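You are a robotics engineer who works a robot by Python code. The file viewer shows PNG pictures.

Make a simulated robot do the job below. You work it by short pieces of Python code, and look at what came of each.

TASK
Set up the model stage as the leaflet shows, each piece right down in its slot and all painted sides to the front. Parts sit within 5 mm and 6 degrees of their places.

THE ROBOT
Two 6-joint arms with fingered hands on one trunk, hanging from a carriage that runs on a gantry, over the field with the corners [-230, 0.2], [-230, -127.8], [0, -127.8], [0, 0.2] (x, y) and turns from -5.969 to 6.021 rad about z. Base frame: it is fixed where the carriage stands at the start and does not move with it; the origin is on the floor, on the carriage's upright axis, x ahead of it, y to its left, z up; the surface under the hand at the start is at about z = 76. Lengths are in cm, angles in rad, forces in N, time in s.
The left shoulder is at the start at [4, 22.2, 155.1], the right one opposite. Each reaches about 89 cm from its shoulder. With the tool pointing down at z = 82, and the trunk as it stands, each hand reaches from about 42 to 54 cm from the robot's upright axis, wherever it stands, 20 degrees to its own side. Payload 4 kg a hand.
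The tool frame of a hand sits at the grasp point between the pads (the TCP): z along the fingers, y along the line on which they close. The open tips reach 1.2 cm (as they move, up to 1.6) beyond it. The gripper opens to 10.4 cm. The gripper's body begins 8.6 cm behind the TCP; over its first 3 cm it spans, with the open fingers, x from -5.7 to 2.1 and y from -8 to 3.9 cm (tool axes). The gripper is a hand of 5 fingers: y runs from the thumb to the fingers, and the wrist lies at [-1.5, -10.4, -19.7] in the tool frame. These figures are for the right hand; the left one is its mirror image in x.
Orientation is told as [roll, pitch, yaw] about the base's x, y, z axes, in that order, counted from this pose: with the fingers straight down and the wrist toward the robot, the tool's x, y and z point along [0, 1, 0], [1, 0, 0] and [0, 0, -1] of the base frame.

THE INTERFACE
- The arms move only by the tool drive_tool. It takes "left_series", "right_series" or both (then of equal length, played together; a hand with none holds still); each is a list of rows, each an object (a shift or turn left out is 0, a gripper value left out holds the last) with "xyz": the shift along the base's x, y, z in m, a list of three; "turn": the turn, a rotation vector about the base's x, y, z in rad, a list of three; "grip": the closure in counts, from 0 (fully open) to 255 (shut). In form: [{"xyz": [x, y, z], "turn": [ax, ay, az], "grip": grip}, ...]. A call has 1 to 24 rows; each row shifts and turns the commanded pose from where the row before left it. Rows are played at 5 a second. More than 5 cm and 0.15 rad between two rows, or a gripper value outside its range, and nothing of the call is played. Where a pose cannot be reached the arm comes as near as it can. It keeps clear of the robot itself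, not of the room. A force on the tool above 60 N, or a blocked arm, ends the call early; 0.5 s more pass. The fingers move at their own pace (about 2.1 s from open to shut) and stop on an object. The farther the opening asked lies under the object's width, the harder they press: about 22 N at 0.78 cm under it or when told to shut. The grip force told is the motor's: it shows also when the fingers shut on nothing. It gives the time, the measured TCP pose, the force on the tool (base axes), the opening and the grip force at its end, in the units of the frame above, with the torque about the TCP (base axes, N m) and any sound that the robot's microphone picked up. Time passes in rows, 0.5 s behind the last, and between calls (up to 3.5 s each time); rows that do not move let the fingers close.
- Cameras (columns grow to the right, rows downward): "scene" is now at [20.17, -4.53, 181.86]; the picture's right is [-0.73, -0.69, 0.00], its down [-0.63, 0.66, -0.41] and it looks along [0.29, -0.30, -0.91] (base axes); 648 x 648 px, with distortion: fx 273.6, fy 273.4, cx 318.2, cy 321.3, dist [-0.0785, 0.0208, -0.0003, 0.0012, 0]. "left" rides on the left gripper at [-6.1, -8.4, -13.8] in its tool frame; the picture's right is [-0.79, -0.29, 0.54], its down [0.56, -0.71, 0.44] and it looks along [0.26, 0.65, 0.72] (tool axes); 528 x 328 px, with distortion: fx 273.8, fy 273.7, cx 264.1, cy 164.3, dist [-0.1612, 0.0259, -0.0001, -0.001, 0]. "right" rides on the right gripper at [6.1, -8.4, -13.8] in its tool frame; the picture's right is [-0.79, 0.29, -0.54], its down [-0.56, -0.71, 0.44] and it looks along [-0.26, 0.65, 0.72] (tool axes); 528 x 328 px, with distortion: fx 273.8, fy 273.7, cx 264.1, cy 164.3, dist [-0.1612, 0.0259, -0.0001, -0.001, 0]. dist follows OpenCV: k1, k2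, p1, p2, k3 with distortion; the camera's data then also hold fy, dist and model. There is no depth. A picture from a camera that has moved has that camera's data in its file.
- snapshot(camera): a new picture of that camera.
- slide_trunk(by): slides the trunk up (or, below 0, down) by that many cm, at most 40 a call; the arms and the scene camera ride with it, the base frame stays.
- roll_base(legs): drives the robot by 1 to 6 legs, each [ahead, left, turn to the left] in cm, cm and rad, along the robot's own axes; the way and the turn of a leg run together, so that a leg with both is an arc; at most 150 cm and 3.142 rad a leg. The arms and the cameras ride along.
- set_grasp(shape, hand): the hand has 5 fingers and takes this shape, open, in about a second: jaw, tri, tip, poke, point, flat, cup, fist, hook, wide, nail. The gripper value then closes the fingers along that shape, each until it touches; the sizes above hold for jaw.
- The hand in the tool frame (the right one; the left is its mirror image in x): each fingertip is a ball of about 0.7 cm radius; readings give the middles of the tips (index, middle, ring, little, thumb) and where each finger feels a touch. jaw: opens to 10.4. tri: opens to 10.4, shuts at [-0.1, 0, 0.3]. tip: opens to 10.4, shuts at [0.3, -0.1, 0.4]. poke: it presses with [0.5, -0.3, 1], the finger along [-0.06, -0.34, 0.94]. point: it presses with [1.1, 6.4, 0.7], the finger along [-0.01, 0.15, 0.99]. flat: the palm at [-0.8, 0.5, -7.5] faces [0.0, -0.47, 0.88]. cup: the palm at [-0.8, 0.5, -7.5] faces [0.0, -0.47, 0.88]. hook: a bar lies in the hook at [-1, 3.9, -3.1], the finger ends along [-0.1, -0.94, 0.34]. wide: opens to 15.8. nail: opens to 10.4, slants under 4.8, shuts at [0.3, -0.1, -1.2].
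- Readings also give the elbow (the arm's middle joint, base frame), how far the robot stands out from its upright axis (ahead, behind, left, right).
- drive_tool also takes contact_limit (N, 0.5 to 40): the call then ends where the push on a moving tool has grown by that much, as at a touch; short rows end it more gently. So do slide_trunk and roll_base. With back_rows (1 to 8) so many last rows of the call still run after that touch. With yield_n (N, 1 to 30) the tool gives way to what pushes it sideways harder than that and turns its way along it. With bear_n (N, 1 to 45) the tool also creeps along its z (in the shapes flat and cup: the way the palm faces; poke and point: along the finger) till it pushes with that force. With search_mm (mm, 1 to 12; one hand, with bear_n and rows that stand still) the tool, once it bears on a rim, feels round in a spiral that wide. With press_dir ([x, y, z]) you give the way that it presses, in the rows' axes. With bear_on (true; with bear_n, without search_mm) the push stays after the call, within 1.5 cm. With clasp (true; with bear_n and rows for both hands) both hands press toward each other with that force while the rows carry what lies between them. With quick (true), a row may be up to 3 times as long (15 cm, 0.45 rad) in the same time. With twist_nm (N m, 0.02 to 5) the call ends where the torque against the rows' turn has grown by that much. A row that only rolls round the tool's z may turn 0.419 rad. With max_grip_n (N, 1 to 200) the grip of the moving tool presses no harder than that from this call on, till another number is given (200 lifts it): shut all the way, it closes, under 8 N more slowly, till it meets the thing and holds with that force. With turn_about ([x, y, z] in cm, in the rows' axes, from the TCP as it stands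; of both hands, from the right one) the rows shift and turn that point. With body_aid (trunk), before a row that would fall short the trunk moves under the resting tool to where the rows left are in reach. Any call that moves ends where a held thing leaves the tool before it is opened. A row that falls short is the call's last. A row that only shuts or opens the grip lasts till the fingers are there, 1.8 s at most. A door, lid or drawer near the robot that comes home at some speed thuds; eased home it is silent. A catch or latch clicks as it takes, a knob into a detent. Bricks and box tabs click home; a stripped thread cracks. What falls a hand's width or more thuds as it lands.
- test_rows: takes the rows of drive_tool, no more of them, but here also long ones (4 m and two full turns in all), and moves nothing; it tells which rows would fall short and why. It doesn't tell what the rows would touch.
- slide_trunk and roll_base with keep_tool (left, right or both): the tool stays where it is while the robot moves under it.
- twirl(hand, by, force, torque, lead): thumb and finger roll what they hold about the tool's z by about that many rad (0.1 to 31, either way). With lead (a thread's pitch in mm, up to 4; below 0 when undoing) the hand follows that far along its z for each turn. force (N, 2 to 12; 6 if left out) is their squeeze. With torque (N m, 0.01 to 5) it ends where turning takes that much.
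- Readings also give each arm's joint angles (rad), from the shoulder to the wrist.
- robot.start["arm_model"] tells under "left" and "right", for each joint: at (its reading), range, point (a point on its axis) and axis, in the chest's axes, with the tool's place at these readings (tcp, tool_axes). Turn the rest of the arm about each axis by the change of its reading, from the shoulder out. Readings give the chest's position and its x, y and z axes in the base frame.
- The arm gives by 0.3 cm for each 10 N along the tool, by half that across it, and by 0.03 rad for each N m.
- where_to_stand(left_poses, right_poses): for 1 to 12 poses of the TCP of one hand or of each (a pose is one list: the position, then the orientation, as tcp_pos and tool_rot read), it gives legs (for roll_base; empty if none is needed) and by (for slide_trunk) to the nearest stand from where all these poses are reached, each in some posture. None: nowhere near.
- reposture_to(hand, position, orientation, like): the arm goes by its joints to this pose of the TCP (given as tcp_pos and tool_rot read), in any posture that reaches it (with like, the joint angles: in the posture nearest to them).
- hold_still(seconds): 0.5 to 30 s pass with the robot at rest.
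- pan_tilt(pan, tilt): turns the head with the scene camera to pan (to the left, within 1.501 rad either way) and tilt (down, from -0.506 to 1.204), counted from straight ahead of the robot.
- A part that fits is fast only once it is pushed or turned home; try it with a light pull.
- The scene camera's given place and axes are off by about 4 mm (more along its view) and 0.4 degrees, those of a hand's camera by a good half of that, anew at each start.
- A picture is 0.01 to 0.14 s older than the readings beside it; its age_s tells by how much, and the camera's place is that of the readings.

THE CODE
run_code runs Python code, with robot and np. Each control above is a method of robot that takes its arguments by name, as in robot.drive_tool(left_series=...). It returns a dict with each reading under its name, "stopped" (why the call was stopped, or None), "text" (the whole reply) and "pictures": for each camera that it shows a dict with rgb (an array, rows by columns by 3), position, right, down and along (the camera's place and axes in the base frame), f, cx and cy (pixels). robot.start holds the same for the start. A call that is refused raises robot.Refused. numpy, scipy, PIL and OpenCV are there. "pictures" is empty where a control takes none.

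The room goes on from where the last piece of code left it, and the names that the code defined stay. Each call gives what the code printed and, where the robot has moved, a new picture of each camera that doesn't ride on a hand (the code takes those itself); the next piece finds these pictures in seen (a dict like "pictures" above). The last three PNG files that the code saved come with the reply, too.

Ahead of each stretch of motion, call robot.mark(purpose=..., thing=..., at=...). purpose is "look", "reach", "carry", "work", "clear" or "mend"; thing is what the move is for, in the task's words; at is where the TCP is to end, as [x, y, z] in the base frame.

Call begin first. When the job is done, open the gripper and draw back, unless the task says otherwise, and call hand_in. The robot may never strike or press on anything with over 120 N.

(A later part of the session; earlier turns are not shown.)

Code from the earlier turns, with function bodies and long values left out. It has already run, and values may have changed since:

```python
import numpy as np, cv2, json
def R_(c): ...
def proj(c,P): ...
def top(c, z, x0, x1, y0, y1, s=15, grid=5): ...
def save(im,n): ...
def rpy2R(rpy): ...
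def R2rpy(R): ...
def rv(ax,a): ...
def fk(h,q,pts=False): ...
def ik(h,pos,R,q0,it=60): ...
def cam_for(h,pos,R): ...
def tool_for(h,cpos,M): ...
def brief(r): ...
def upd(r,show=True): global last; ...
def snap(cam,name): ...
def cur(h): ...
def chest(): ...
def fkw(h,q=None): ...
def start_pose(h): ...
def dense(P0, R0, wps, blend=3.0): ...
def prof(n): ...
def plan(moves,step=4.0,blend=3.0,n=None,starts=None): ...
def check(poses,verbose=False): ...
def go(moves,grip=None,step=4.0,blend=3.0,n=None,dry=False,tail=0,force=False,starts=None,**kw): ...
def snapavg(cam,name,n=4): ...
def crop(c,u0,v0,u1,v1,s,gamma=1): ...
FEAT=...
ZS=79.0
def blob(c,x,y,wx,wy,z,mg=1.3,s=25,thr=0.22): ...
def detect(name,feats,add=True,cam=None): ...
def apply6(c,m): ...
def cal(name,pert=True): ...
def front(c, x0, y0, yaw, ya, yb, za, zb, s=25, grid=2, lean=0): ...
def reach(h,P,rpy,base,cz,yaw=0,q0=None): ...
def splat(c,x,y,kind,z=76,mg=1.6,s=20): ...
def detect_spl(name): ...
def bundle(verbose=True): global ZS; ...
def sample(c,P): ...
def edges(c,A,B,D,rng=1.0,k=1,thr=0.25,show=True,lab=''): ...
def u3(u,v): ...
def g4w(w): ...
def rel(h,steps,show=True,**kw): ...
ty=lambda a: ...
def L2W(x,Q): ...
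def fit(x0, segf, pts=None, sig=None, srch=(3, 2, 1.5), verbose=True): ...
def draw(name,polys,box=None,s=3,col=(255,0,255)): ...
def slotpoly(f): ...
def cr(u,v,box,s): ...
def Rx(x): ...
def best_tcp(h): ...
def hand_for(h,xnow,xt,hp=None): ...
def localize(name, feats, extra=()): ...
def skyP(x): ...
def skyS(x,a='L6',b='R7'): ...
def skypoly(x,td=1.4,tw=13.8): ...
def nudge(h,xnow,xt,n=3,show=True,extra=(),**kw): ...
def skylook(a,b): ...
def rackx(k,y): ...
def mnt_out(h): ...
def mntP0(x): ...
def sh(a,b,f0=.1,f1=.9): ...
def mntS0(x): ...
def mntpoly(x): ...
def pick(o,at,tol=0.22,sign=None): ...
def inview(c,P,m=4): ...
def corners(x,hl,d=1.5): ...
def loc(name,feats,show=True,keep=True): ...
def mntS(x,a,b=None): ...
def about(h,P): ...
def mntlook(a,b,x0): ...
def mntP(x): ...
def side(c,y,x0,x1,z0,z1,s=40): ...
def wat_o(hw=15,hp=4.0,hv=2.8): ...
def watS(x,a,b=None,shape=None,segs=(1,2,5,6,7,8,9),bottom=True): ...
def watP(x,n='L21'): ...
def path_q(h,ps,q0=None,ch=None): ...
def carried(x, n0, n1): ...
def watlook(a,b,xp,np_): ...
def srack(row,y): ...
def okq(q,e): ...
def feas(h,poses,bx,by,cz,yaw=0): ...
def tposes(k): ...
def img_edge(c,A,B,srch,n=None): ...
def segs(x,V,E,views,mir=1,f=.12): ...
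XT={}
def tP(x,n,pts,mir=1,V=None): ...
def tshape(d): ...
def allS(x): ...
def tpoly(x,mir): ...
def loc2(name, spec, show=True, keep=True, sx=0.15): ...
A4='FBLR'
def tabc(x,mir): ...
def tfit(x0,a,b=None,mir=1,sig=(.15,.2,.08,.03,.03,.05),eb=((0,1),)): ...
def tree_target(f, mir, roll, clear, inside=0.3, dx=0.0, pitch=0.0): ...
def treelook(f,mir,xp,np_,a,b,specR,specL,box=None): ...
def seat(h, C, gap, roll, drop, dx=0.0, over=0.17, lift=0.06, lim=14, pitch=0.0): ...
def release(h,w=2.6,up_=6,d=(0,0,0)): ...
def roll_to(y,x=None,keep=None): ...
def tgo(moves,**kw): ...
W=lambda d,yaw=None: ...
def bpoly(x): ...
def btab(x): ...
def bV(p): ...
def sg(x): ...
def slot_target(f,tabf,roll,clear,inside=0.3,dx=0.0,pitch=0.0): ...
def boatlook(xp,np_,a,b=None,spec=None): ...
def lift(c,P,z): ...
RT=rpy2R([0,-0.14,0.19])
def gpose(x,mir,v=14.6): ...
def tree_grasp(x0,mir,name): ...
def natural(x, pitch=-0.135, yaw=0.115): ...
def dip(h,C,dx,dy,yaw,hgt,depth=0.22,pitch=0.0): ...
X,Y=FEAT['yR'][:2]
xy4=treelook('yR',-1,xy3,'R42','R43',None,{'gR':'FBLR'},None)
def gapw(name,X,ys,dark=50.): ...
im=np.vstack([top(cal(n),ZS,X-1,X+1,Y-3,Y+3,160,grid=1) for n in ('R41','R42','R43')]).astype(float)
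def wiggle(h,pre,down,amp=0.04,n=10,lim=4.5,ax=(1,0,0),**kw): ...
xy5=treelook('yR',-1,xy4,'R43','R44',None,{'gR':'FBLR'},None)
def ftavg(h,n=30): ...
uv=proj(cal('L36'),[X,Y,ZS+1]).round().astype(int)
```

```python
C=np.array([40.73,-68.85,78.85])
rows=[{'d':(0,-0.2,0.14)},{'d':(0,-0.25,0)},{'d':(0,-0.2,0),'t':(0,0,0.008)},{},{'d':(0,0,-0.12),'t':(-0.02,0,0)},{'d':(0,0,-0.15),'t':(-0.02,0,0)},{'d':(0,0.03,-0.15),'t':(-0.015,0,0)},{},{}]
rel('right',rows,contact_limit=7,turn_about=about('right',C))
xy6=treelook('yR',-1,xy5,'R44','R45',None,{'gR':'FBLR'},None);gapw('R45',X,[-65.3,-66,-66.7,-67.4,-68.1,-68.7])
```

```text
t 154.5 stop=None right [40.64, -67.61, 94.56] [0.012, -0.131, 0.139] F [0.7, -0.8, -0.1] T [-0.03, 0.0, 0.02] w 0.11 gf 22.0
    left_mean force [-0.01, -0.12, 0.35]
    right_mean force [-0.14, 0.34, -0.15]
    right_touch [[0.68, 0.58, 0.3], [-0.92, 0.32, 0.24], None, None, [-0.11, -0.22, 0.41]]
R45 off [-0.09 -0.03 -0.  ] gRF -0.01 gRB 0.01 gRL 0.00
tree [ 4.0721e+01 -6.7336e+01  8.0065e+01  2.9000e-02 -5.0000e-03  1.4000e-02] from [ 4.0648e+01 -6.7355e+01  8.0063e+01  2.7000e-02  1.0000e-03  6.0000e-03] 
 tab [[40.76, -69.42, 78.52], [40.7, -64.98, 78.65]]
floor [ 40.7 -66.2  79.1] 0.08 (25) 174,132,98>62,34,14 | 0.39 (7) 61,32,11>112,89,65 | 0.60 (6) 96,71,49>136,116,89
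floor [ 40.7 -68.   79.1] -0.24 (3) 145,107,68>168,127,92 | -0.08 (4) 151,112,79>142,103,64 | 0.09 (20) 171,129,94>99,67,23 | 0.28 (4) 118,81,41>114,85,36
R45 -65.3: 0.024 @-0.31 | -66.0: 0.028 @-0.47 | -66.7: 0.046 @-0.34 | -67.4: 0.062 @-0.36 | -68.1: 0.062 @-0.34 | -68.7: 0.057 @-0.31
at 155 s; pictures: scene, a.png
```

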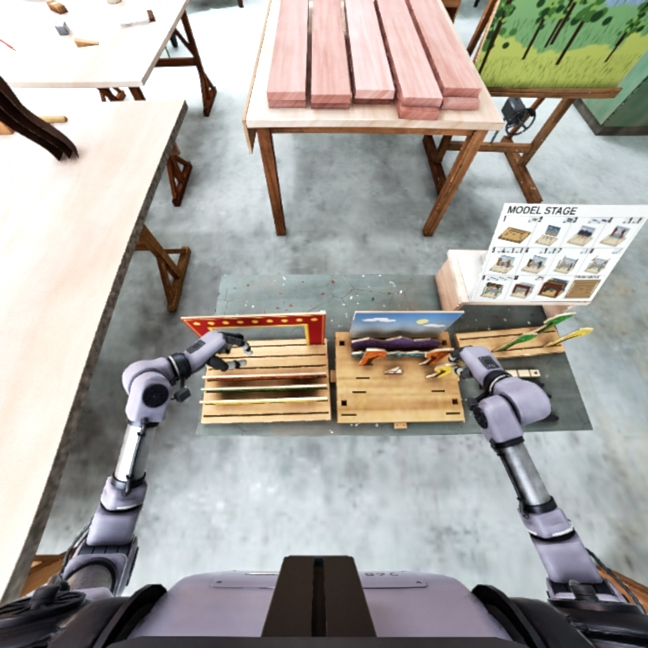

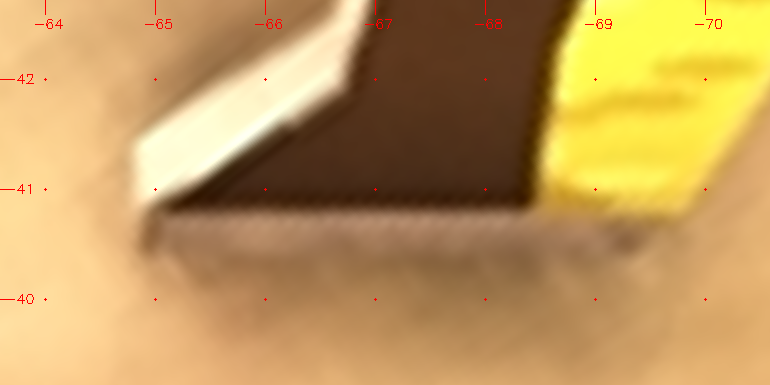

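```python
C=tabc(xy6,-1).mean(0)
rel('right',[{'d':(0,0.04,-0.25),'t':(-0.012,0,0)}]*2+[{'d':(0,0,-0.25)}]*3+[{},{}],contact_limit=12,turn_about=about('right',C))
xy7=treelook('yR',-1,xy6,'R45','R46',None,{'gR':'FBLR'},None)
```

```text
t 156.1 stop=None right [40.58, -67.18, 93.51] [-0.012, -0.128, 0.14] F [-0.8, -1.6, 5.6] T [0.01, 0.01, -0.01] w 0.12 gf 21.9
    left_mean force [-0.06, 0.22, -0.15]
    right_mean force [0.13, -0.72, 5.43]
    right_touch [[0.68, 0.6, 0.38], [-0.87, 0.29, 0.28], None, None, [-0.08, -0.2, 0.45]]
R46 off [-0.08 -0.   -0.  ] gRB 0.00 gRL -0.00
tree [ 4.0719e+01 -6.7328e+01  7.9147e+01 -1.0000e-03  8.0000e-03  1.2000e-02] from [ 4.0877e+01 -6.7213e+01  7.9145e+01  7.0000e-03 -6.0000e-03  1.4000e-02] 
 tab [[40.73, -69.46, 77.67], [40.68, -65.02, 77.66]]
floor [ 40.7 -66.2  79.1] -0.64 (4) 180,133,87>155,115,74 | -0.29 (21) 154,114,75>47,22,6 | 0.13 (7) 55,31,15>113,89,65 | 0.38 (6) 103,78,56>156,133,103
floor [ 40.7 -68.   79.1] -0.27 (13) 142,107,67>91,61,18 | -0.07 (6) 94,62,22>115,85,33
at 156 s; pictures: scene, a.png
```

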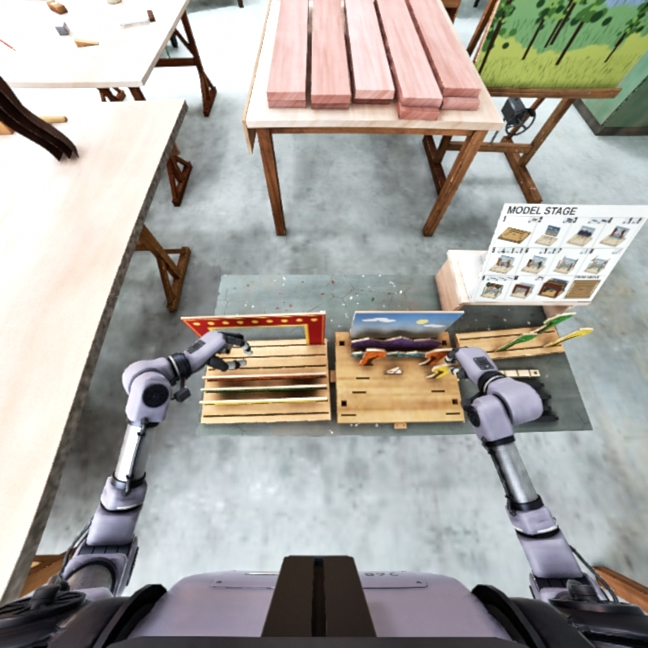

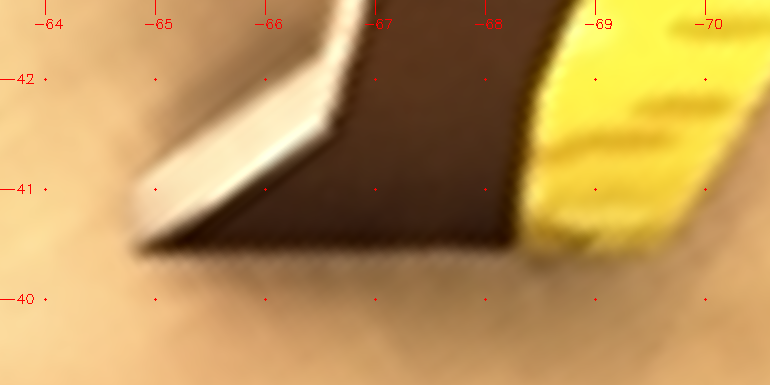

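```python
robot.mark(purpose='clear',thing='right yellow tree',at=[40.4,-67.2,98.7])
release('right',2.2,5.2,d=(-0.2,0,0))
G=gpose(XT['yL'],1);G[2]=92.75;print(G)
robot.mark(purpose='reach',thing='left yellow tree',at=G.round(1).tolist())
roll_to(-51)
tgo({'right':[((47,-103,98.8),RT),(G+[-1.0,1.2,5.3],RT),(G+[-0.2,-0.15,3.6],RT)]},tail=1,step=4.5,grip={'right':g4w(2.6)})
snapavg('right','R47',3)
x0=XT['yL'].copy();x0[2]=78.15;x0[5]=0.08
xy0=tfit(x0,'R47',None,1,sig=(.25,.3,.05,.01,.02,.01))
save(draw('R47',[tpoly(xy0,1)],None,2),'a.png')
```

```text
t 159.1 stop=None right [40.42, -67.27, 98.44] [-0.01, -0.127, 0.141] F [0.2, 0.5, 0.1] T [-0.03, -0.02, 0.03] w 2.17 gf 0.1
[  51.72968989 -112.34651633   92.75      ]
roll t 161.0 None [-0.02, -51.18, 141.1] [1.0, -0.0012, 0.0] L [41.11, -33.02, 102.18] R [40.28, -88.53, 98.43]
 check right n 8 min margin 0.37 max err 0.01 max dq 0.23 q_end [ 0.23  0.87  0.    1.17  1.29 -0.87 -0.67]
t 163.0 stopped=None base [-0.02, -51.45, -0.002] chest [-0.02, -51.21, 141.1]
 left pos [41.11, -33.05, 102.18] rot [-0.597, -0.306, -0.4] F [-0.2, 0.3, 0.3] T [-0.03, -0.01, -0.01] w 1.51 gf 0.1
 right pos [51.58, -112.5, 96.49] rot [0.003, -0.135, 0.187] F [0.8, 0.2, 0.1] T [-0.01, 0.0, -0.01] w 2.5 gf 0.1
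  right joints allow a turn about the tool's z of: [2.618, -0.524]
  err right [ 0.05 -0.    0.14] [ 0.002  0.005 -0.003] fk [0.09 0.03 0.09]
tree [ 5.14070e+01 -1.12587e+02  7.82440e+01 -1.20000e-02  2.00000e-02
  7.50000e-02] from [ 5.14770e+01 -1.12485e+02  7.81500e+01 -1.00000e-03  1.70000e-02
  8.00000e-02] 
 tab [[51.22, -110.48, 76.74], [51.55, -114.91, 76.79]]
at 163 s; pictures: scene, a.png
```

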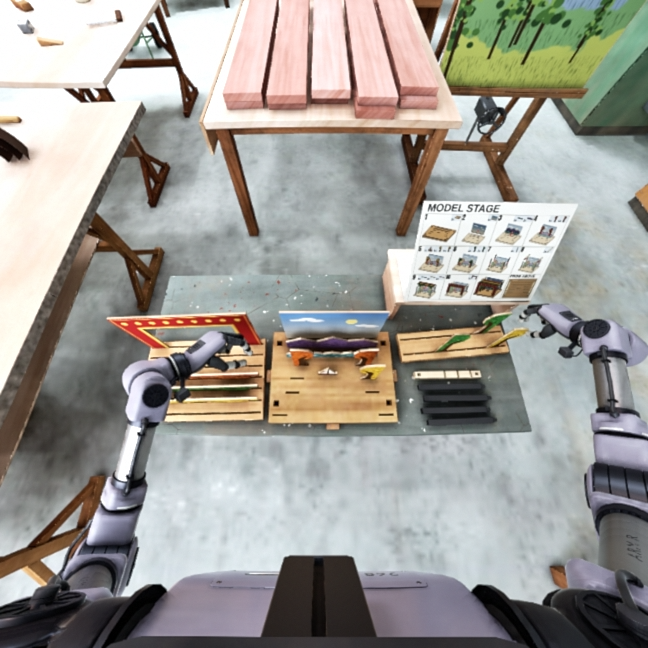

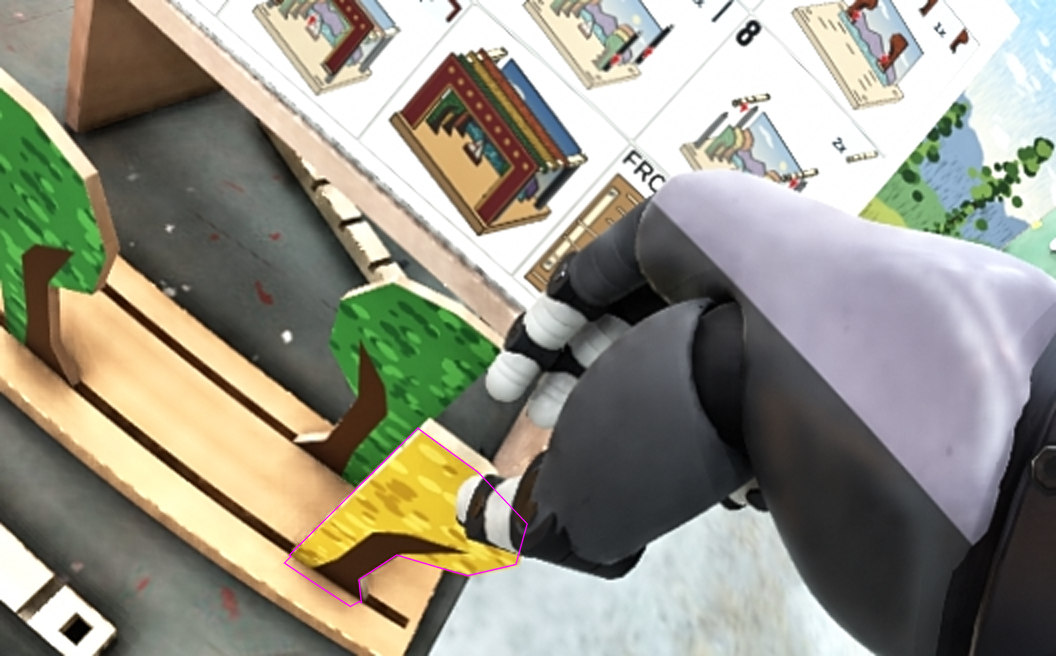

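```python
xy0[2]=78.17;xy0[3]=-0.003
xy1=tree_grasp(xy0,1,'R48');print(natural(xy1))
```

```text
t 166.2 stop=None right [51.71, -112.49, 92.67] [-0.001, -0.144, 0.194] F [1.0, -0.3, -0.7] T [0.02, -0.01, 0.03] w 0.05 gf 22.3
    left_mean force [-0.35, -0.07, 0.19]
    right_mean force [-0.15, 0.12, -0.15]
    right_touch [[0.62, 0.55, 0.29], [-1.03, 0.34, 0.28], None, None, [-0.13, -0.24, 0.39]]
tree [ 5.14980e+01 -1.12554e+02  7.81380e+01 -1.00000e-03  2.40000e-02
  9.00000e-02] from [ 5.14070e+01 -1.12587e+02  7.81700e+01 -3.00000e-03  2.00000e-02
  7.50000e-02] 
 tab [[51.27, -110.44, 76.66], [51.67, -114.86, 76.66]]
[ 5.19750707e+01 -1.12513766e+02  7.81385003e+01 -8.64323591e-04
 -9.00000000e-03  7.90000000e-02]
at 166 s; pictures: scene, a.png
```

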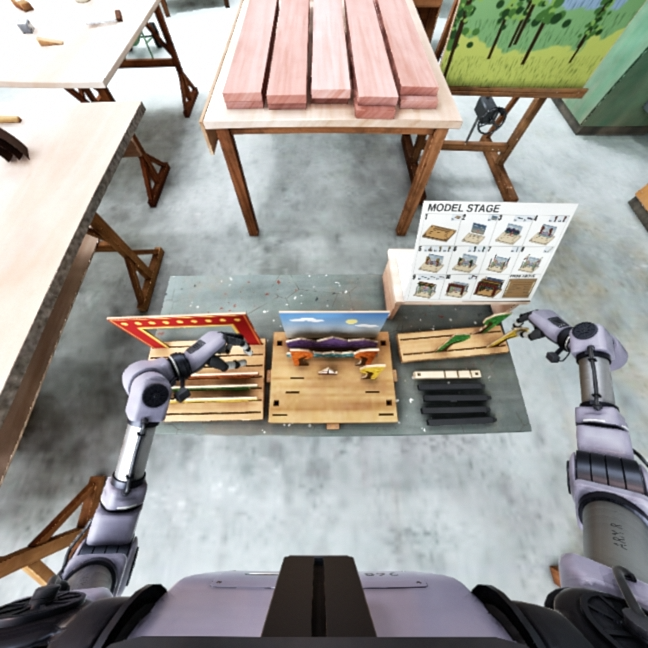

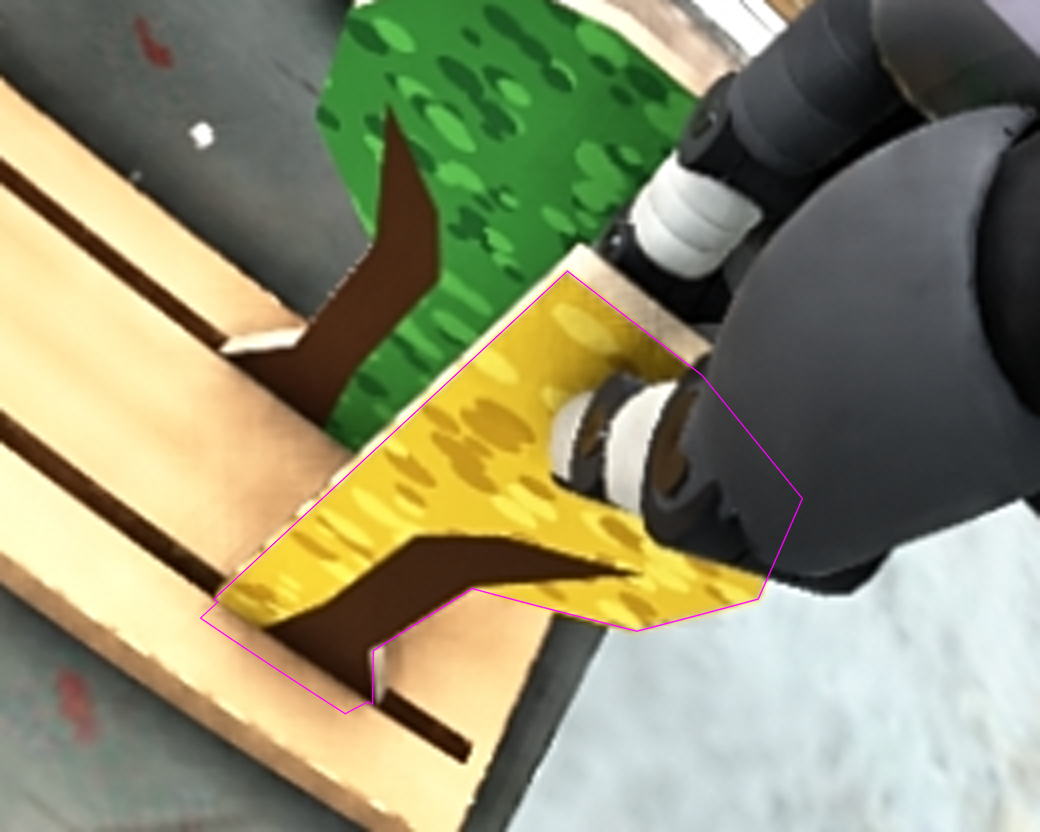

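```python
xn=natural(xy1,yaw=0.125)
xt=tree_target('yL',1,0.09,0.5,inside=0.35,dx=-0.05)
Ph,Rh=hand_for('right',xn,xt);print(Ph,R2rpy(Rh))
for P in [(37.5,-48,97.3),(37.5,-66,97.5),Ph,Ph-[0,-1.5,2.2]]:
    q,e,mg=reach('right',P,Rh,(0,-19),141.1);print(q.round(2),round(e,2),okq(q,e))
P0,R0=cur('right')
robot.mark(purpose='carry',thing='left yellow tree',at=Ph.round(1).tolist())
rel('right',[{'d':(0,0,0.4)},{'d':(0,0,0.8)},{'d':(0,0,1.0)}],contact_limit=15)
Rm=rpy2R([0.03,-0.138,0.125])
tgo({'right':[((50.5,-112,97.2),R0),((44,-107,97.6),R0),((37.4,-97,97.6),Rm)]},step=4)
roll_to(-19)
tgo({'right':[((37.4,-52,97.6),Rm),(Ph+[-0.8,-0.6,1.4],Rh),(Ph,Rh)]},tail=1,step=3.5)
xy2=treelook('yL',1,xn,'R48','R49',None,{'yL':'FLR','gL':'FBLR','hBL':A4},None)
save(draw('R49',[tpoly(xy2,1),slotpoly('yL')],(100,120,360,328),4),'b.png')
```

```text
[ 40.53842396 -45.23668245  95.74450194] [ 0.09125729 -0.14581629  0.11207781]
[-0.42  0.33  0.    2.28  0.3  -1.03  0.13] 0.0 True
[-0.85  1.32  0.    1.78 -0.37 -0.05  1.66] 0.31 False
[-0.3   0.13  0.    2.18  0.24 -1.09 -0.02] 0.0 True
[-0.3   0.05  0.    2.13  0.2  -1.04 -0.08] 0.0 True
t 167.5 stop=None right [51.46, -112.6, 94.77] [-0.003, -0.144, 0.196] F [-0.4, 0.0, -0.7] T [0.04, -0.01, -0.01] w 0.05 gf 21.6
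    right_touch [[0.66, 0.48, 0.25], [-1.04, 0.35, 0.27], None, None, [-0.08, -0.25, 0.29]]
 check right n 8 min margin 0.27 max err 0.03 max dq 0.50 q_end [-0.88  1.34  0.    1.86 -0.34 -0.17  1.6 ]
t 169.7 stopped=None base [-0.02, -51.45, -0.002] chest [-0.02, -51.22, 141.1]
 left pos [41.12, -33.06, 102.18] rot [-0.597, -0.306, -0.4] F [0.0, -0.4, 0.3] T [-0.04, -0.01, 0.01] w 1.51 gf 0.1
 right pos [37.63, -96.91, 97.58] rot [0.031, -0.14, 0.122] F [0.0, 1.0, 0.2] T [0.01, -0.03, -0.02] w 0.05 gf 22.2
  right_touch: [[0.64, 0.48, 0.33], [-1.04, 0.26, 0.35], None, None, [-0.08, -0.2, 0.27]]
  right joints allow a turn about the tool's z of: [2.094, -1.047]
  err right [ 0.23  0.09 -0.02] [ 0.001 -0.002 -0.003] fk [ 0.25  0.11 -0.02]
roll t 172.2 None [0.07, -18.99, 141.12] [1.0, -0.0028, 0.0] L [41.21, -0.9, 102.07] R [37.62, -64.86, 97.55]
 check right n 8 min margin 0.26 max err 0.01 max dq 0.28 q_end [-0.3   0.13  0.    2.18  0.24 -1.09 -0.02]
t 174.2 stopped=None base [0.15, -19.21, -0.009] chest [0.07, -18.97, 141.12]
 left pos [41.2, -0.89, 102.06] rot [-0.597, -0.307, -0.402] F [1.2, -0.5, 0.5] T [-0.01, -0.01, 0.02] w 1.51 gf 0.0
 right pos [40.51, -45.14, 95.71] rot [0.089, -0.142, 0.119] F [0.0, -0.7, -0.5] T [0.01, -0.02, 0.01] w 0.07 gf 22.5
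  right_touch: [[0.71, 0.43, 0.33], [-0.93, 0.3, 0.34], None, None, [0.03, -0.23, 0.26]]
  right joints allow a turn about the tool's z of: [0.524, -1.92]
  err right [-0.03  0.1  -0.03] [-0.003  0.004  0.007] fk [ 0.05  0.16 -0.01]
R49 off [ 0.16  0.06 -0.01] yLL 0.15 gLF -0.02 gLB 0.01 gLL -0.04 hBLF 0.01 hBLB -0.00 hBLL -0.01 hBLR -0.01
tree [ 4.0506e+01 -4.3964e+01  8.1153e+01  7.3000e-02  6.0000e-03 -3.1000e-02] from [ 4.0606e+01 -4.3815e+01  8.1149e+01  8.7000e-02  4.0000e-03  4.0000e-03] 
 tab [[40.57, -41.73, 79.83], [40.43, -46.16, 79.51]]
floor [ 40.7 -43.4  79.1] -0.38 (6) 177,135,87>178,134,95 | -0.24 (6) 179,138,95>179,133,92 | -0.03 (4) 173,129,90>191,145,91 | 0.19 (12) 194,147,102>160,126,40 | 0.37 (4) 173,130,67>177,151,50 | 0.50 (4) 158,123,40>186,164,56
floor [ 40.7 -45.2  79.1] -0.40 (7) 155,116,75>176,132,95 | -0.02 (5) 175,130,92>159,116,83 | 0.17 (27) 196,149,110>70,36,12
at 174 s; pictures: scene, a.png, b.png
```

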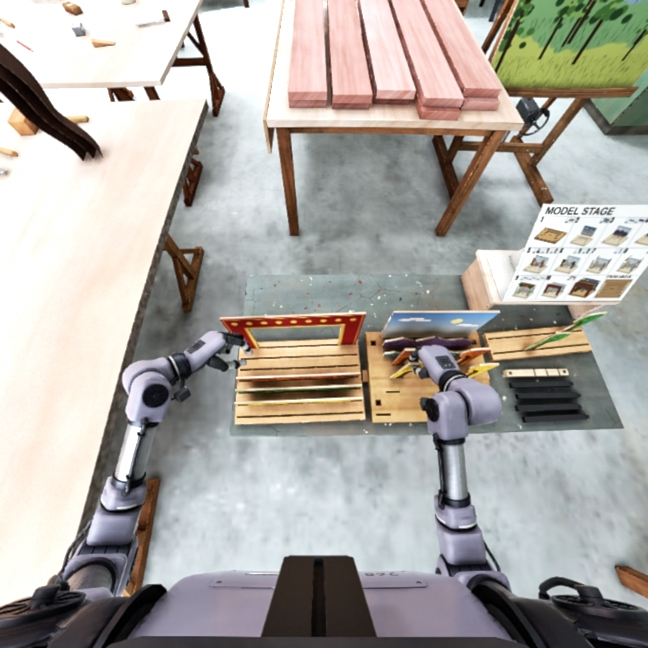

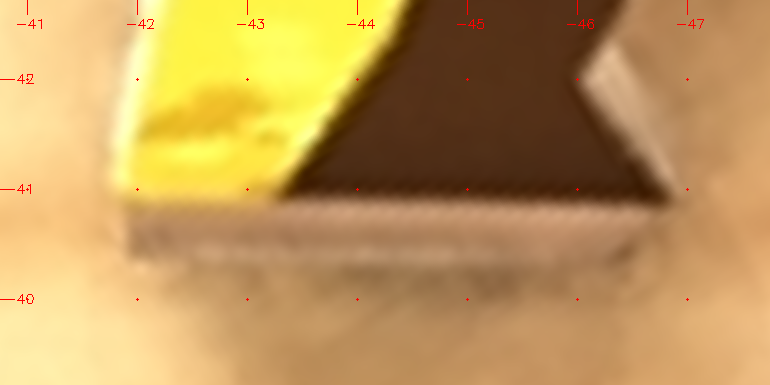

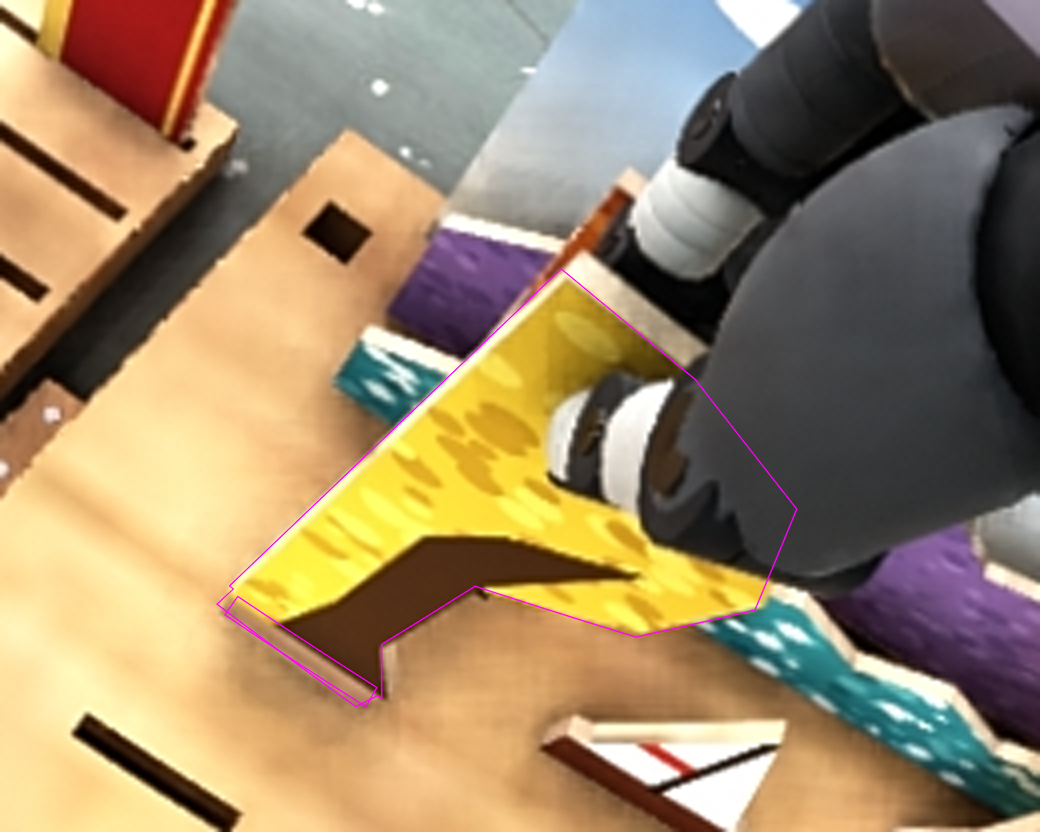

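```python
C=np.array([40.42,-46.22,79.5])
rel('right',[{'d':(0.15,0.04,-0.08),'t':(0.005,0,-0.005)}]*2+[{}],turn_about=about('right',C))
def direct(name,f,ys,hfun,rng=0.9):
    c=cal(name);X,Y=FEAT[f][:2];o=c['position'];print('cam',o.round(2),'slope %.3f'%((X-.3-o[0])/(o[2]-ZS)))
    for y in ys: edges(c,[X,y+.3,ZS],[X,y-.3,ZS],[1,0,0],rng,k=1,thr=.15,lab='')
    im=top(c,ZS,X-1,X+1.3,Y-3.2,Y+3.2,160,grid=1).astype(float);save(np.clip((im-30)*1.35,0,255).astype(np.uint8),'a.png')
snapavg('right','R50',6);loc2('R50',{'yL':'F','gL':'FBLR','hBL':A4})
direct('R50','yL',[-42.5,-43.9,-44.9,-45.9],None)
```

```text
t 175.0 stop=None right [40.93, -45.25, 95.52] [0.098, -0.143, 0.107] F [-0.6, 0.3, -0.7] T [0.01, 0.02, 0.0] w 0.07 gf 22.2
    right_touch [[0.7, 0.37, 0.35], [-0.87, 0.29, 0.31], None, None, [0.08, -0.16, 0.34]]
R50 off [ 0.01  0.04 -0.06] yLF -0.02 gLF -0.01 gLB 0.01 gLL -0.02 hBLF 0.02 hBLB 0.00 hBLL 0.01 hBLR 0.01
cam [ 30.35 -41.8  108.45] slope 0.343
 [ 40.7 -42.5  79.1] -0.32 (37) 207,166,114>42,17,0 | 0.02 (22) 43,18,1>146,110,78 | 0.57 (11) 180,133,84>250,215,72
 [ 40.7 -43.9  79.1] -0.33 (33) 173,134,91>56,31,10 | -0.16 (8) 101,73,42>117,86,61 | -0.02 (17) 50,26,6>141,105,74 | 0.34 (7) 142,104,72>179,135,101 | 0.57 (26) 186,141,104>68,34,11
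 [ 40.7 -44.9  79.1] -0.33 (31) 169,130,89>63,37,14 | -0.13 (13) 77,48,21>133,100,72 | -0.06 (13) 45,19,0>139,103,72 | 0.27 (6) 139,103,72>182,137,102 | 0.33 (6) 143,104,71>154,113,81 | 0.54 (24) 179,134,98>67,34,12
 [ 40.7 -45.9  79.1] -0.33 (33) 179,137,94>79,50,25 | -0.17 (15) 125,92,58>117,84,56 | 0.21 (6) 128,92,63>188,142,107 | 0.31 (7) 149,108,75>150,108,77 | 0.50 (27) 185,138,103>65,32,10
at 175 s; pictures: scene, a.png
```

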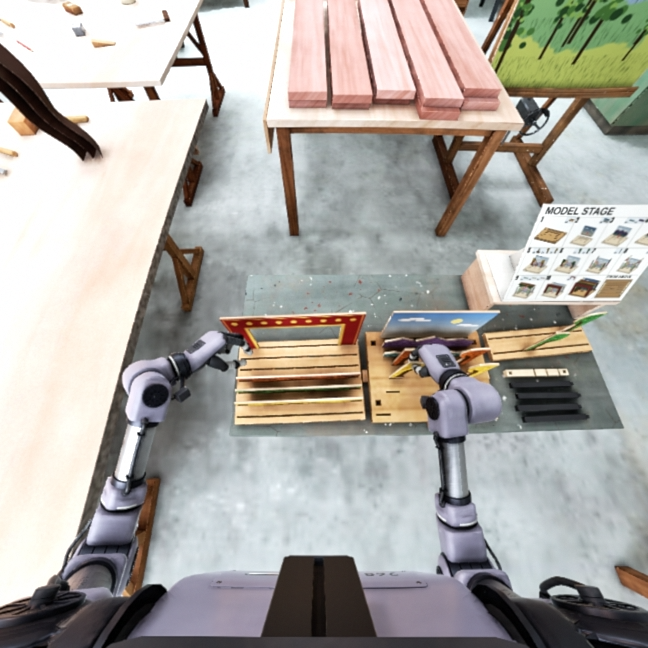

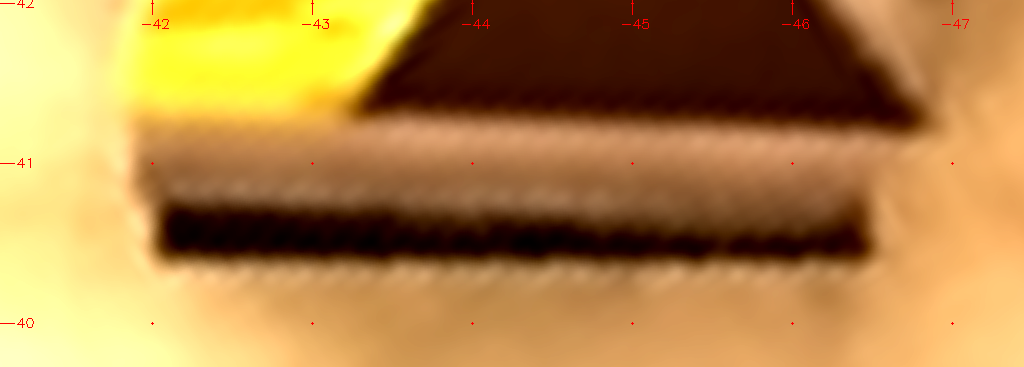

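```python
C=np.array([40.8,-46.2,79.35])
wiggle('right',[{'d':(-0.08,0,-0.05),'t':(0,0,0.008)}],0.48,amp=0.035,n=7,turn_about=about('right',C))
snapavg('right','R51',6);loc2('R51',{'gL':'FBLR','hBL':A4})
direct('R51','yL',[-42.5,-43.9,-44.9,-45.9],None)
```

```text
t 177.0 stop=stopped in row 8 (right hand): the force on the tool changed by as much as was asked; the commanded pose now lies on the row's line, as far along as the tool got right [40.84, -45.17, 95.34] [0.098, -0.143, 0.107] F [-0.1, 0.4, 1.1] T [-0.02, 0.0, 0.0] w 0.01 gf 21.9
    right_touch [[0.69, 0.38, 0.3], [-0.89, 0.18, 0.23], None, None, [-0.12, -0.31, 0.37]]
    stopped in row 8 (right hand) the force on the tool changed by as much as was asked; the commanded pose now lies on the row's line, as far along as the tool got
R51 off [ 0.03 -0.03 -0.25] gLF -0.02 gLB -0.00 gLL -0.00 hBLF 0.01 hBLB 0.01 hBLL 0.00 hBLR 0.01
cam [ 30.29 -41.82 108.23] slope 0.348
 [ 40.7 -42.5  79.1] -0.34 (39) 208,166,113>45,20,0 | 0.03 (17) 50,25,4>136,101,72 | 0.57 (12) 170,126,79>248,210,70
 [ 40.7 -43.9  79.1] -0.34 (31) 171,133,90>55,30,9 | -0.18 (8) 107,78,46>93,65,41 | -0.01 (12) 60,35,14>128,93,65 | 0.37 (9) 134,98,67>142,103,72 | 0.56 (27) 177,134,100>64,33,10
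 [ 40.7 -44.9  79.1] -0.33 (28) 162,124,84>53,28,7 | -0.15 (9) 85,57,30>113,83,58 | -0.04 (12) 48,23,3>129,95,67 | 0.35 (7) 135,98,68>147,107,76 | 0.53 (26) 174,131,97>64,33,11
 [ 40.7 -45.9  79.1] -0.34 (33) 185,142,98>54,29,8 | -0.17 (9) 115,83,51>88,60,37 | 0.02 (6) 65,40,18>131,95,66 | 0.33 (8) 127,91,63>143,104,75 | 0.50 (28) 169,127,94>61,30,9
at 177 s; pictures: scene, a.png
```

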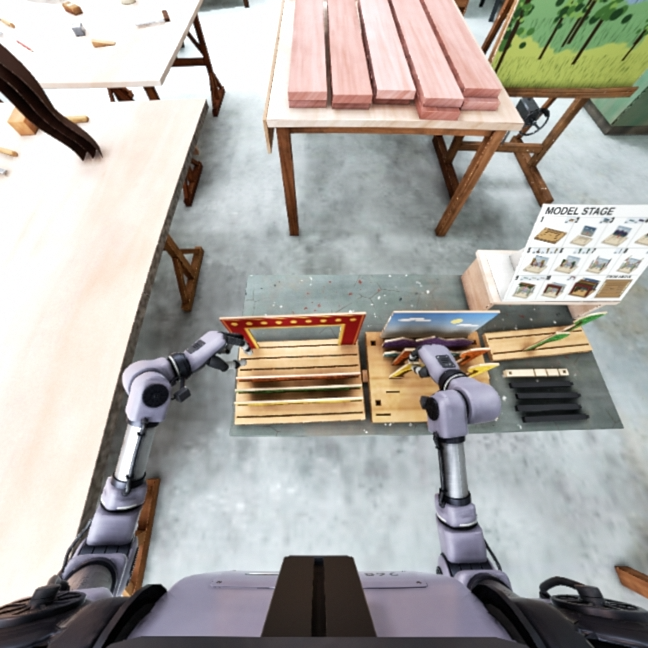

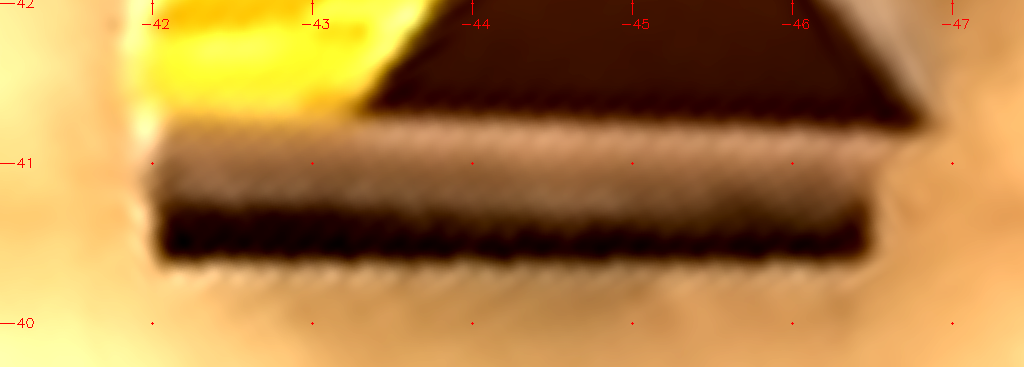

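```python
rel('right',[{'d':(0,0,0.28)},{'d':(-0.17,0.1,0)},{},{}])
snapavg('right','R52',6);loc2('R52',{'yL':'F','gL':'FBLR','hBL':A4})
direct('R52','yL',[-42.5,-43.9,-44.9,-45.9],None)
```

```text
t 177.9 stop=None right [40.8, -45.17, 95.62] [0.098, -0.143, 0.107] F [0.8, -0.6, -0.5] T [-0.01, -0.02, -0.01] w 0.0 gf 21.9
    left_mean force [0.0, 0.04, 0.03]
    right_mean force [0.12, -0.31, -0.29]
    right_touch [[0.64, 0.42, 0.37], [-0.95, 0.18, 0.29], None, None, [-0.07, -0.29, 0.35]]
R52 off [ 0.09  0.07 -0.12] yLF -0.02 gLF -0.02 gLB 0.01 gLL -0.01 hBLF 0.01 hBLB 0.01 hBLL -0.00 hBLR 0.00
cam [ 30.31 -41.67 108.45] slope 0.344
 [ 40.7 -42.5  79.1] -0.32 (41) 215,173,119>40,16,1 | 0.11 (20) 42,17,1>145,109,78 | 0.66 (12) 174,129,82>248,213,73
 [ 40.7 -43.9  79.1] -0.33 (33) 171,134,90>47,22,5 | -0.18 (5) 120,90,58>55,29,11 | 0.07 (15) 50,26,7>132,98,70 | 0.45 (7) 139,102,70>156,115,84 | 0.66 (27) 181,137,102>65,33,12
 [ 40.7 -44.9  79.1] -0.33 (29) 168,129,88>52,27,7 | -0.18 (5) 113,83,52>63,36,15 | 0.06 (14) 56,30,10>133,98,69 | 0.43 (6) 141,103,71>147,107,76 | 0.63 (25) 177,133,98>65,33,11
 [ 40.7 -45.9  79.1] -0.33 (36) 193,149,105>46,21,3 | 0.04 (11) 49,23,5>122,87,60 | 0.41 (8) 134,97,67>144,104,74 | 0.60 (27) 176,132,99>65,33,11
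at 178 s; pictures: scene, a.png
```

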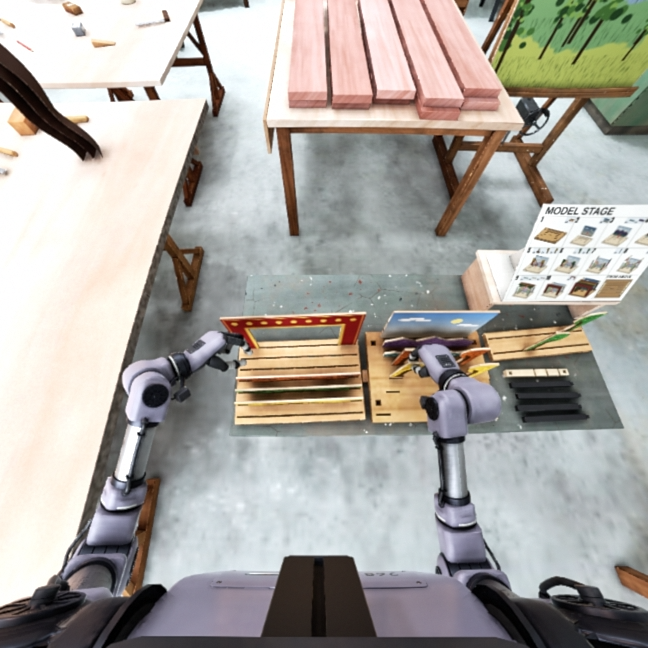

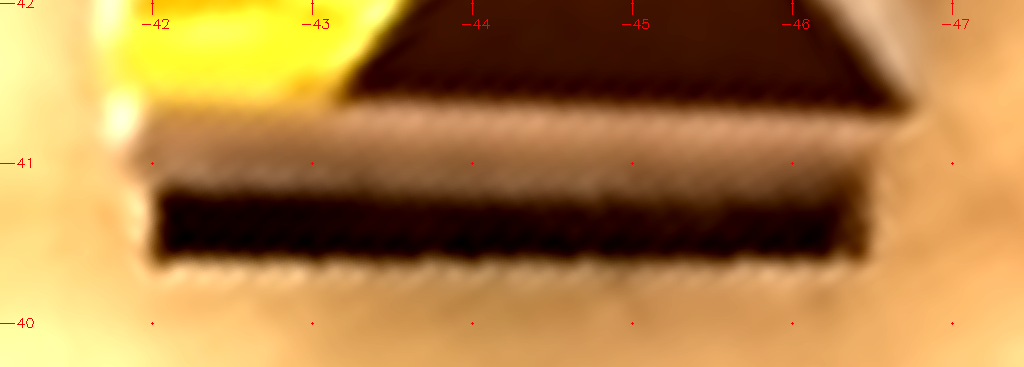

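```python
print([cal(n)['position'].round(2) for n in ('R49','R50','R51','R52')])
rel('right',[{'d':(-0.12,0,0)},{'d':(-0.12,0,-0.06)},{},{}])
snapavg('right','R53',6);loc2('R53',{'yL':'F','gL':'FBLR','hBL':A4})
direct('R53','yL',[-42.5,-43.9,-44.9,-45.9],None)
```

```text
[array([ 29.92, -41.68, 108.46]), array([ 30.35, -41.8 , 108.45]), array([ 30.29, -41.82, 108.23]), array([ 30.31, -41.67, 108.45])]
t 178.8 stop=None right [40.54, -45.04, 95.63] [0.098, -0.143, 0.107] F [-0.3, 0.3, -0.1] T [0.0, 0.0, 0.02] w 0.0 gf 22.0
    left_mean force [-0.17, 0.25, -0.11]
    right_mean force [-0.25, -0.32, -0.4]
    right_touch [[0.71, 0.44, 0.27], [-0.99, 0.23, 0.31], None, None, [-0.12, -0.32, 0.34]]
R53 off [ 0.1   0.18 -0.12] yLF -0.03 gLF -0.01 gLB 0.01 gLL -0.02 hBLF 0.02 hBLB 0.01 hBLL -0.00 hBLR 0.01
cam [ 30.   -41.73 108.37] slope 0.356
 [ 40.7 -42.5  79.1] -0.33 (34) 197,155,105>106,75,46 | -0.17 (24) 116,83,46>147,111,80 | 0.00 (6) 106,75,46>151,110,74 | 0.41 (12) 162,119,75>242,200,68 | 0.76 (7) 243,203,63>252,224,78
 [ 40.7 -43.9  79.1] -0.34 (21) 156,119,78>110,81,53 | -0.19 (21) 116,86,53>140,106,76 | -0.04 (4) 97,69,41>148,108,74 | 0.21 (7) 139,101,68>141,103,73 | 0.40 (26) 172,129,95>61,30,9
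 [ 40.7 -44.9  79.1] -0.35 (18) 155,118,78>127,94,66 | -0.20 (22) 119,87,55>147,111,79 | -0.05 (5) 101,70,41>150,109,75 | 0.19 (5) 144,105,72>131,94,64 | 0.38 (25) 167,125,91>60,30,9
 [ 40.7 -45.9  79.1] -0.35 (19) 166,125,84>101,70,44 | -0.19 (16) 121,88,56>137,100,72 | 0.17 (6) 140,101,72>144,105,76 | 0.36 (25) 169,127,94>58,29,9
at 179 s; pictures: scene, a.png
```

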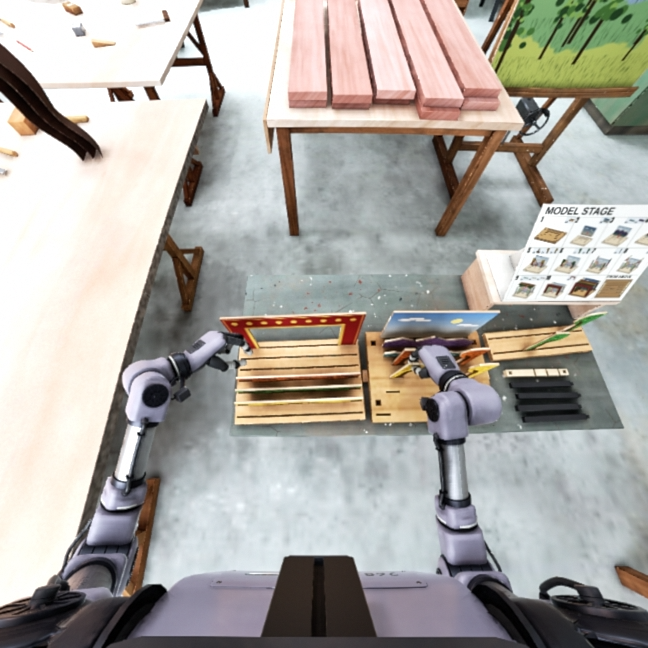

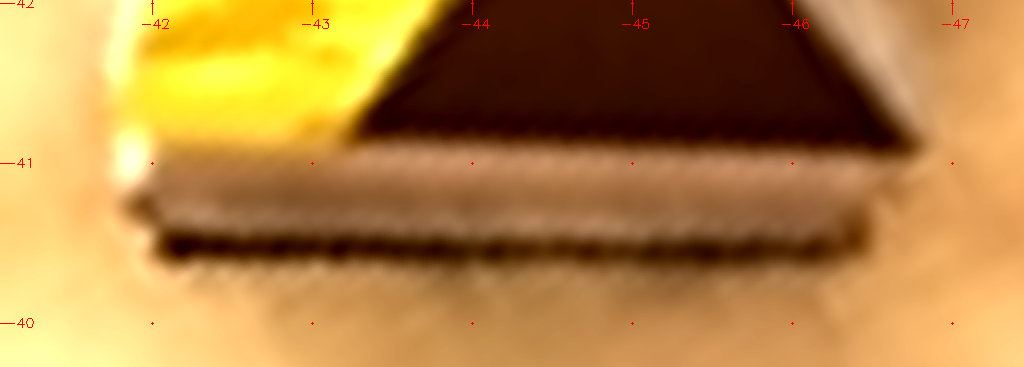

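```python
wiggle('right',[{'d':(-0.035,0,-0.05)}],0.4,amp=0.05,n=7)
snapavg('right','R54',6);loc2('R54',{'gL':'FBLR','hBL':A4})
direct('R54','yL',[-42.5,-43.9,-44.9,-45.9],None)
```

```text
t 181.0 stop=None right [40.62, -45.08, 94.99] [0.1, -0.142, 0.107] F [0.3, -0.3, -0.2] T [0.04, -0.04, 0.01] w 0.0 gf 22.3
    left_mean force [-0.34, 0.06, 0.13]
    right_mean force [-0.16, 0.07, -0.38]
    right_touch [[0.65, 0.37, 0.3], [-0.94, 0.2, 0.34], None, None, [-0.04, -0.33, 0.33]]
R54 off [-0.    0.03 -0.09] gLF -0.02 gLB 0.00 gLL -0.01 hBLF 0.01 hBLB 0.01 hBLL 0.01 hBLR 0.01
cam [ 30.04 -41.71 107.95] slope 0.360
 [ 40.7 -42.5  79.1] -0.85 (3) 229,185,125>208,165,110 | -0.62 (7) 219,174,116>172,133,89 | -0.37 (18) 179,138,90>142,109,77 | -0.22 (19) 142,107,68>156,117,83 | -0.09 (5) 120,87,54>164,120,80 | 0.28 (14) 168,123,78>250,211,71 | 0.62 (6) 250,212,68>251,223,72 | 0.81 (12) 254,238,83>227,180,36
 [ 40.7 -43.9  79.1] -0.40 (10) 163,124,80>137,105,73 | -0.25 (10) 141,106,68>148,111,79 | 0.09 (7) 147,109,76>131,93,64 | 0.27 (27) 175,132,99>61,32,10
 [ 40.7 -44.9  79.1] -0.68 (4) 186,142,94>152,115,75 | -0.43 (7) 158,119,78>137,104,73 | -0.27 (7) 139,104,68>143,108,76 | 0.08 (6) 143,106,74>120,84,56 | 0.25 (26) 162,122,88>61,30,9
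 [ 40.7 -45.9  79.1] -0.35 (6) 168,126,82>140,101,69 | 0.05 (7) 150,109,77>122,84,57 | 0.22 (30) 174,131,98>60,30,9
at 181 s; pictures: scene, a.png
```

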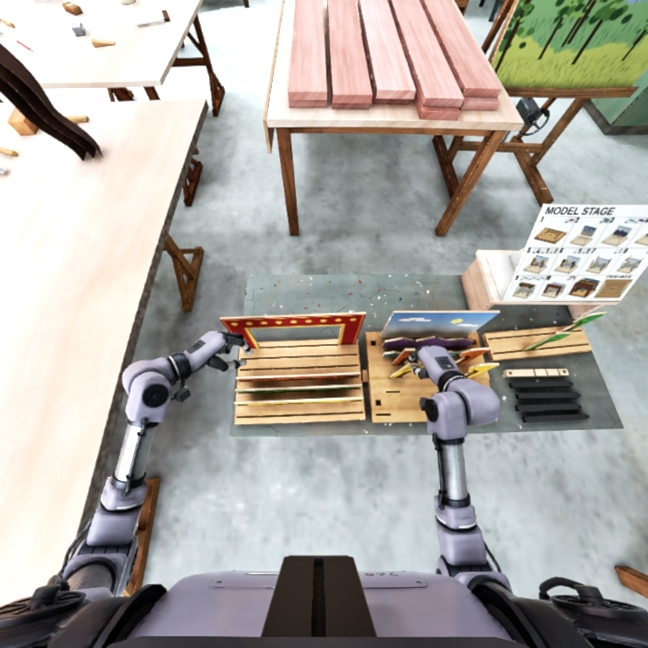

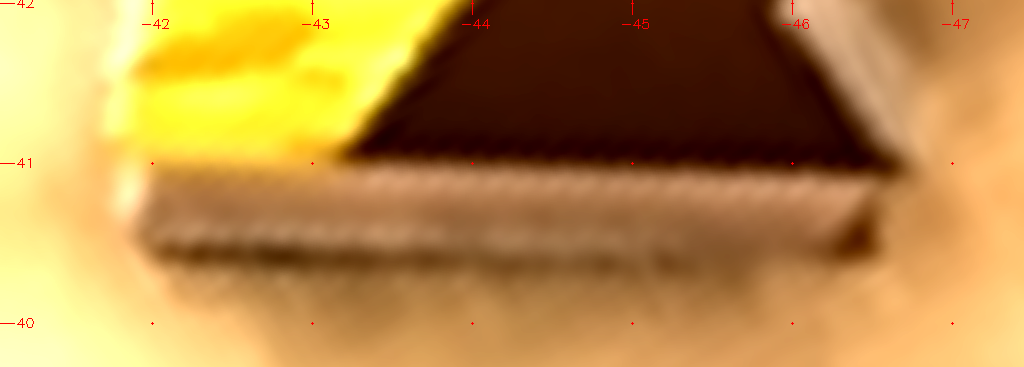

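```python
x0=carried(xy2,'R49','R54');x0[5]=0;xq=tfit(x0,'R54',None,1,sig=(.15,.2,.1,.03,.03,.005))
C=np.array([40.72,-46.22,78.82])
seat('right',C,0.28,float(np.clip(xq[3],0.06,0.085)),1.42)
snapavg('right','R55',3);loc2('R55',{'gL':'FBLR','hBL':A4})
direct('R55','yL',[-42.5,-44.9],None)
```

```text
tree [ 4.0449e+01 -4.3893e+01  8.1096e+01  7.7000e-02 -9.0000e-03  0.0000e+00] from [ 4.0560e+01 -4.3874e+01  8.0614e+01  8.1000e-02  8.0000e-03  0.0000e+00] 
 tab [[40.46, -41.66, 79.78], [40.47, -46.08, 79.44]]
t 183.4 stop=None right [40.5, -44.4, 93.78] [0.023, -0.139, 0.117] F [-0.5, 0.0, 2.6] T [0.02, 0.04, 0.01] w 0.0 gf 22.0
    left_mean force [0.19, 0.17, 0.27]
    right_mean force [-0.12, 0.48, 2.23]
    right_touch [[0.68, 0.44, 0.29], [-1.01, 0.19, 0.33], None, None, [-0.08, -0.31, 0.31]]
R55 off [0.16 0.03 0.  ] gLF -0.01 gLB 0.01 gLL 0.02 gLR -0.02 hBLF -0.01 hBLB 0.01 hBLL 0.00 hBLR 0.00
cam [ 29.95 -39.9  106.19] slope 0.386
 [ 40.7 -42.5  79.1] -0.81 (3) 201,158,103>175,134,86 | -0.63 (5) 192,150,98>147,110,64 | -0.43 (5) 164,125,79>154,117,42 | -0.28 (8) 142,105,57>179,139,33 | 0.01 (12) 178,138,35>198,154,40 | 0.17 (15) 208,168,53>177,128,19 | 0.45 (6) 174,126,16>224,178,47 | 0.64 (5) 202,153,35>240,198,56
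 [ 40.7 -44.9  79.1] -0.61 (3) 150,112,73>120,89,58 | -0.29 (18) 120,89,58>37,16,3
at 183 s; pictures: scene, a.png
```

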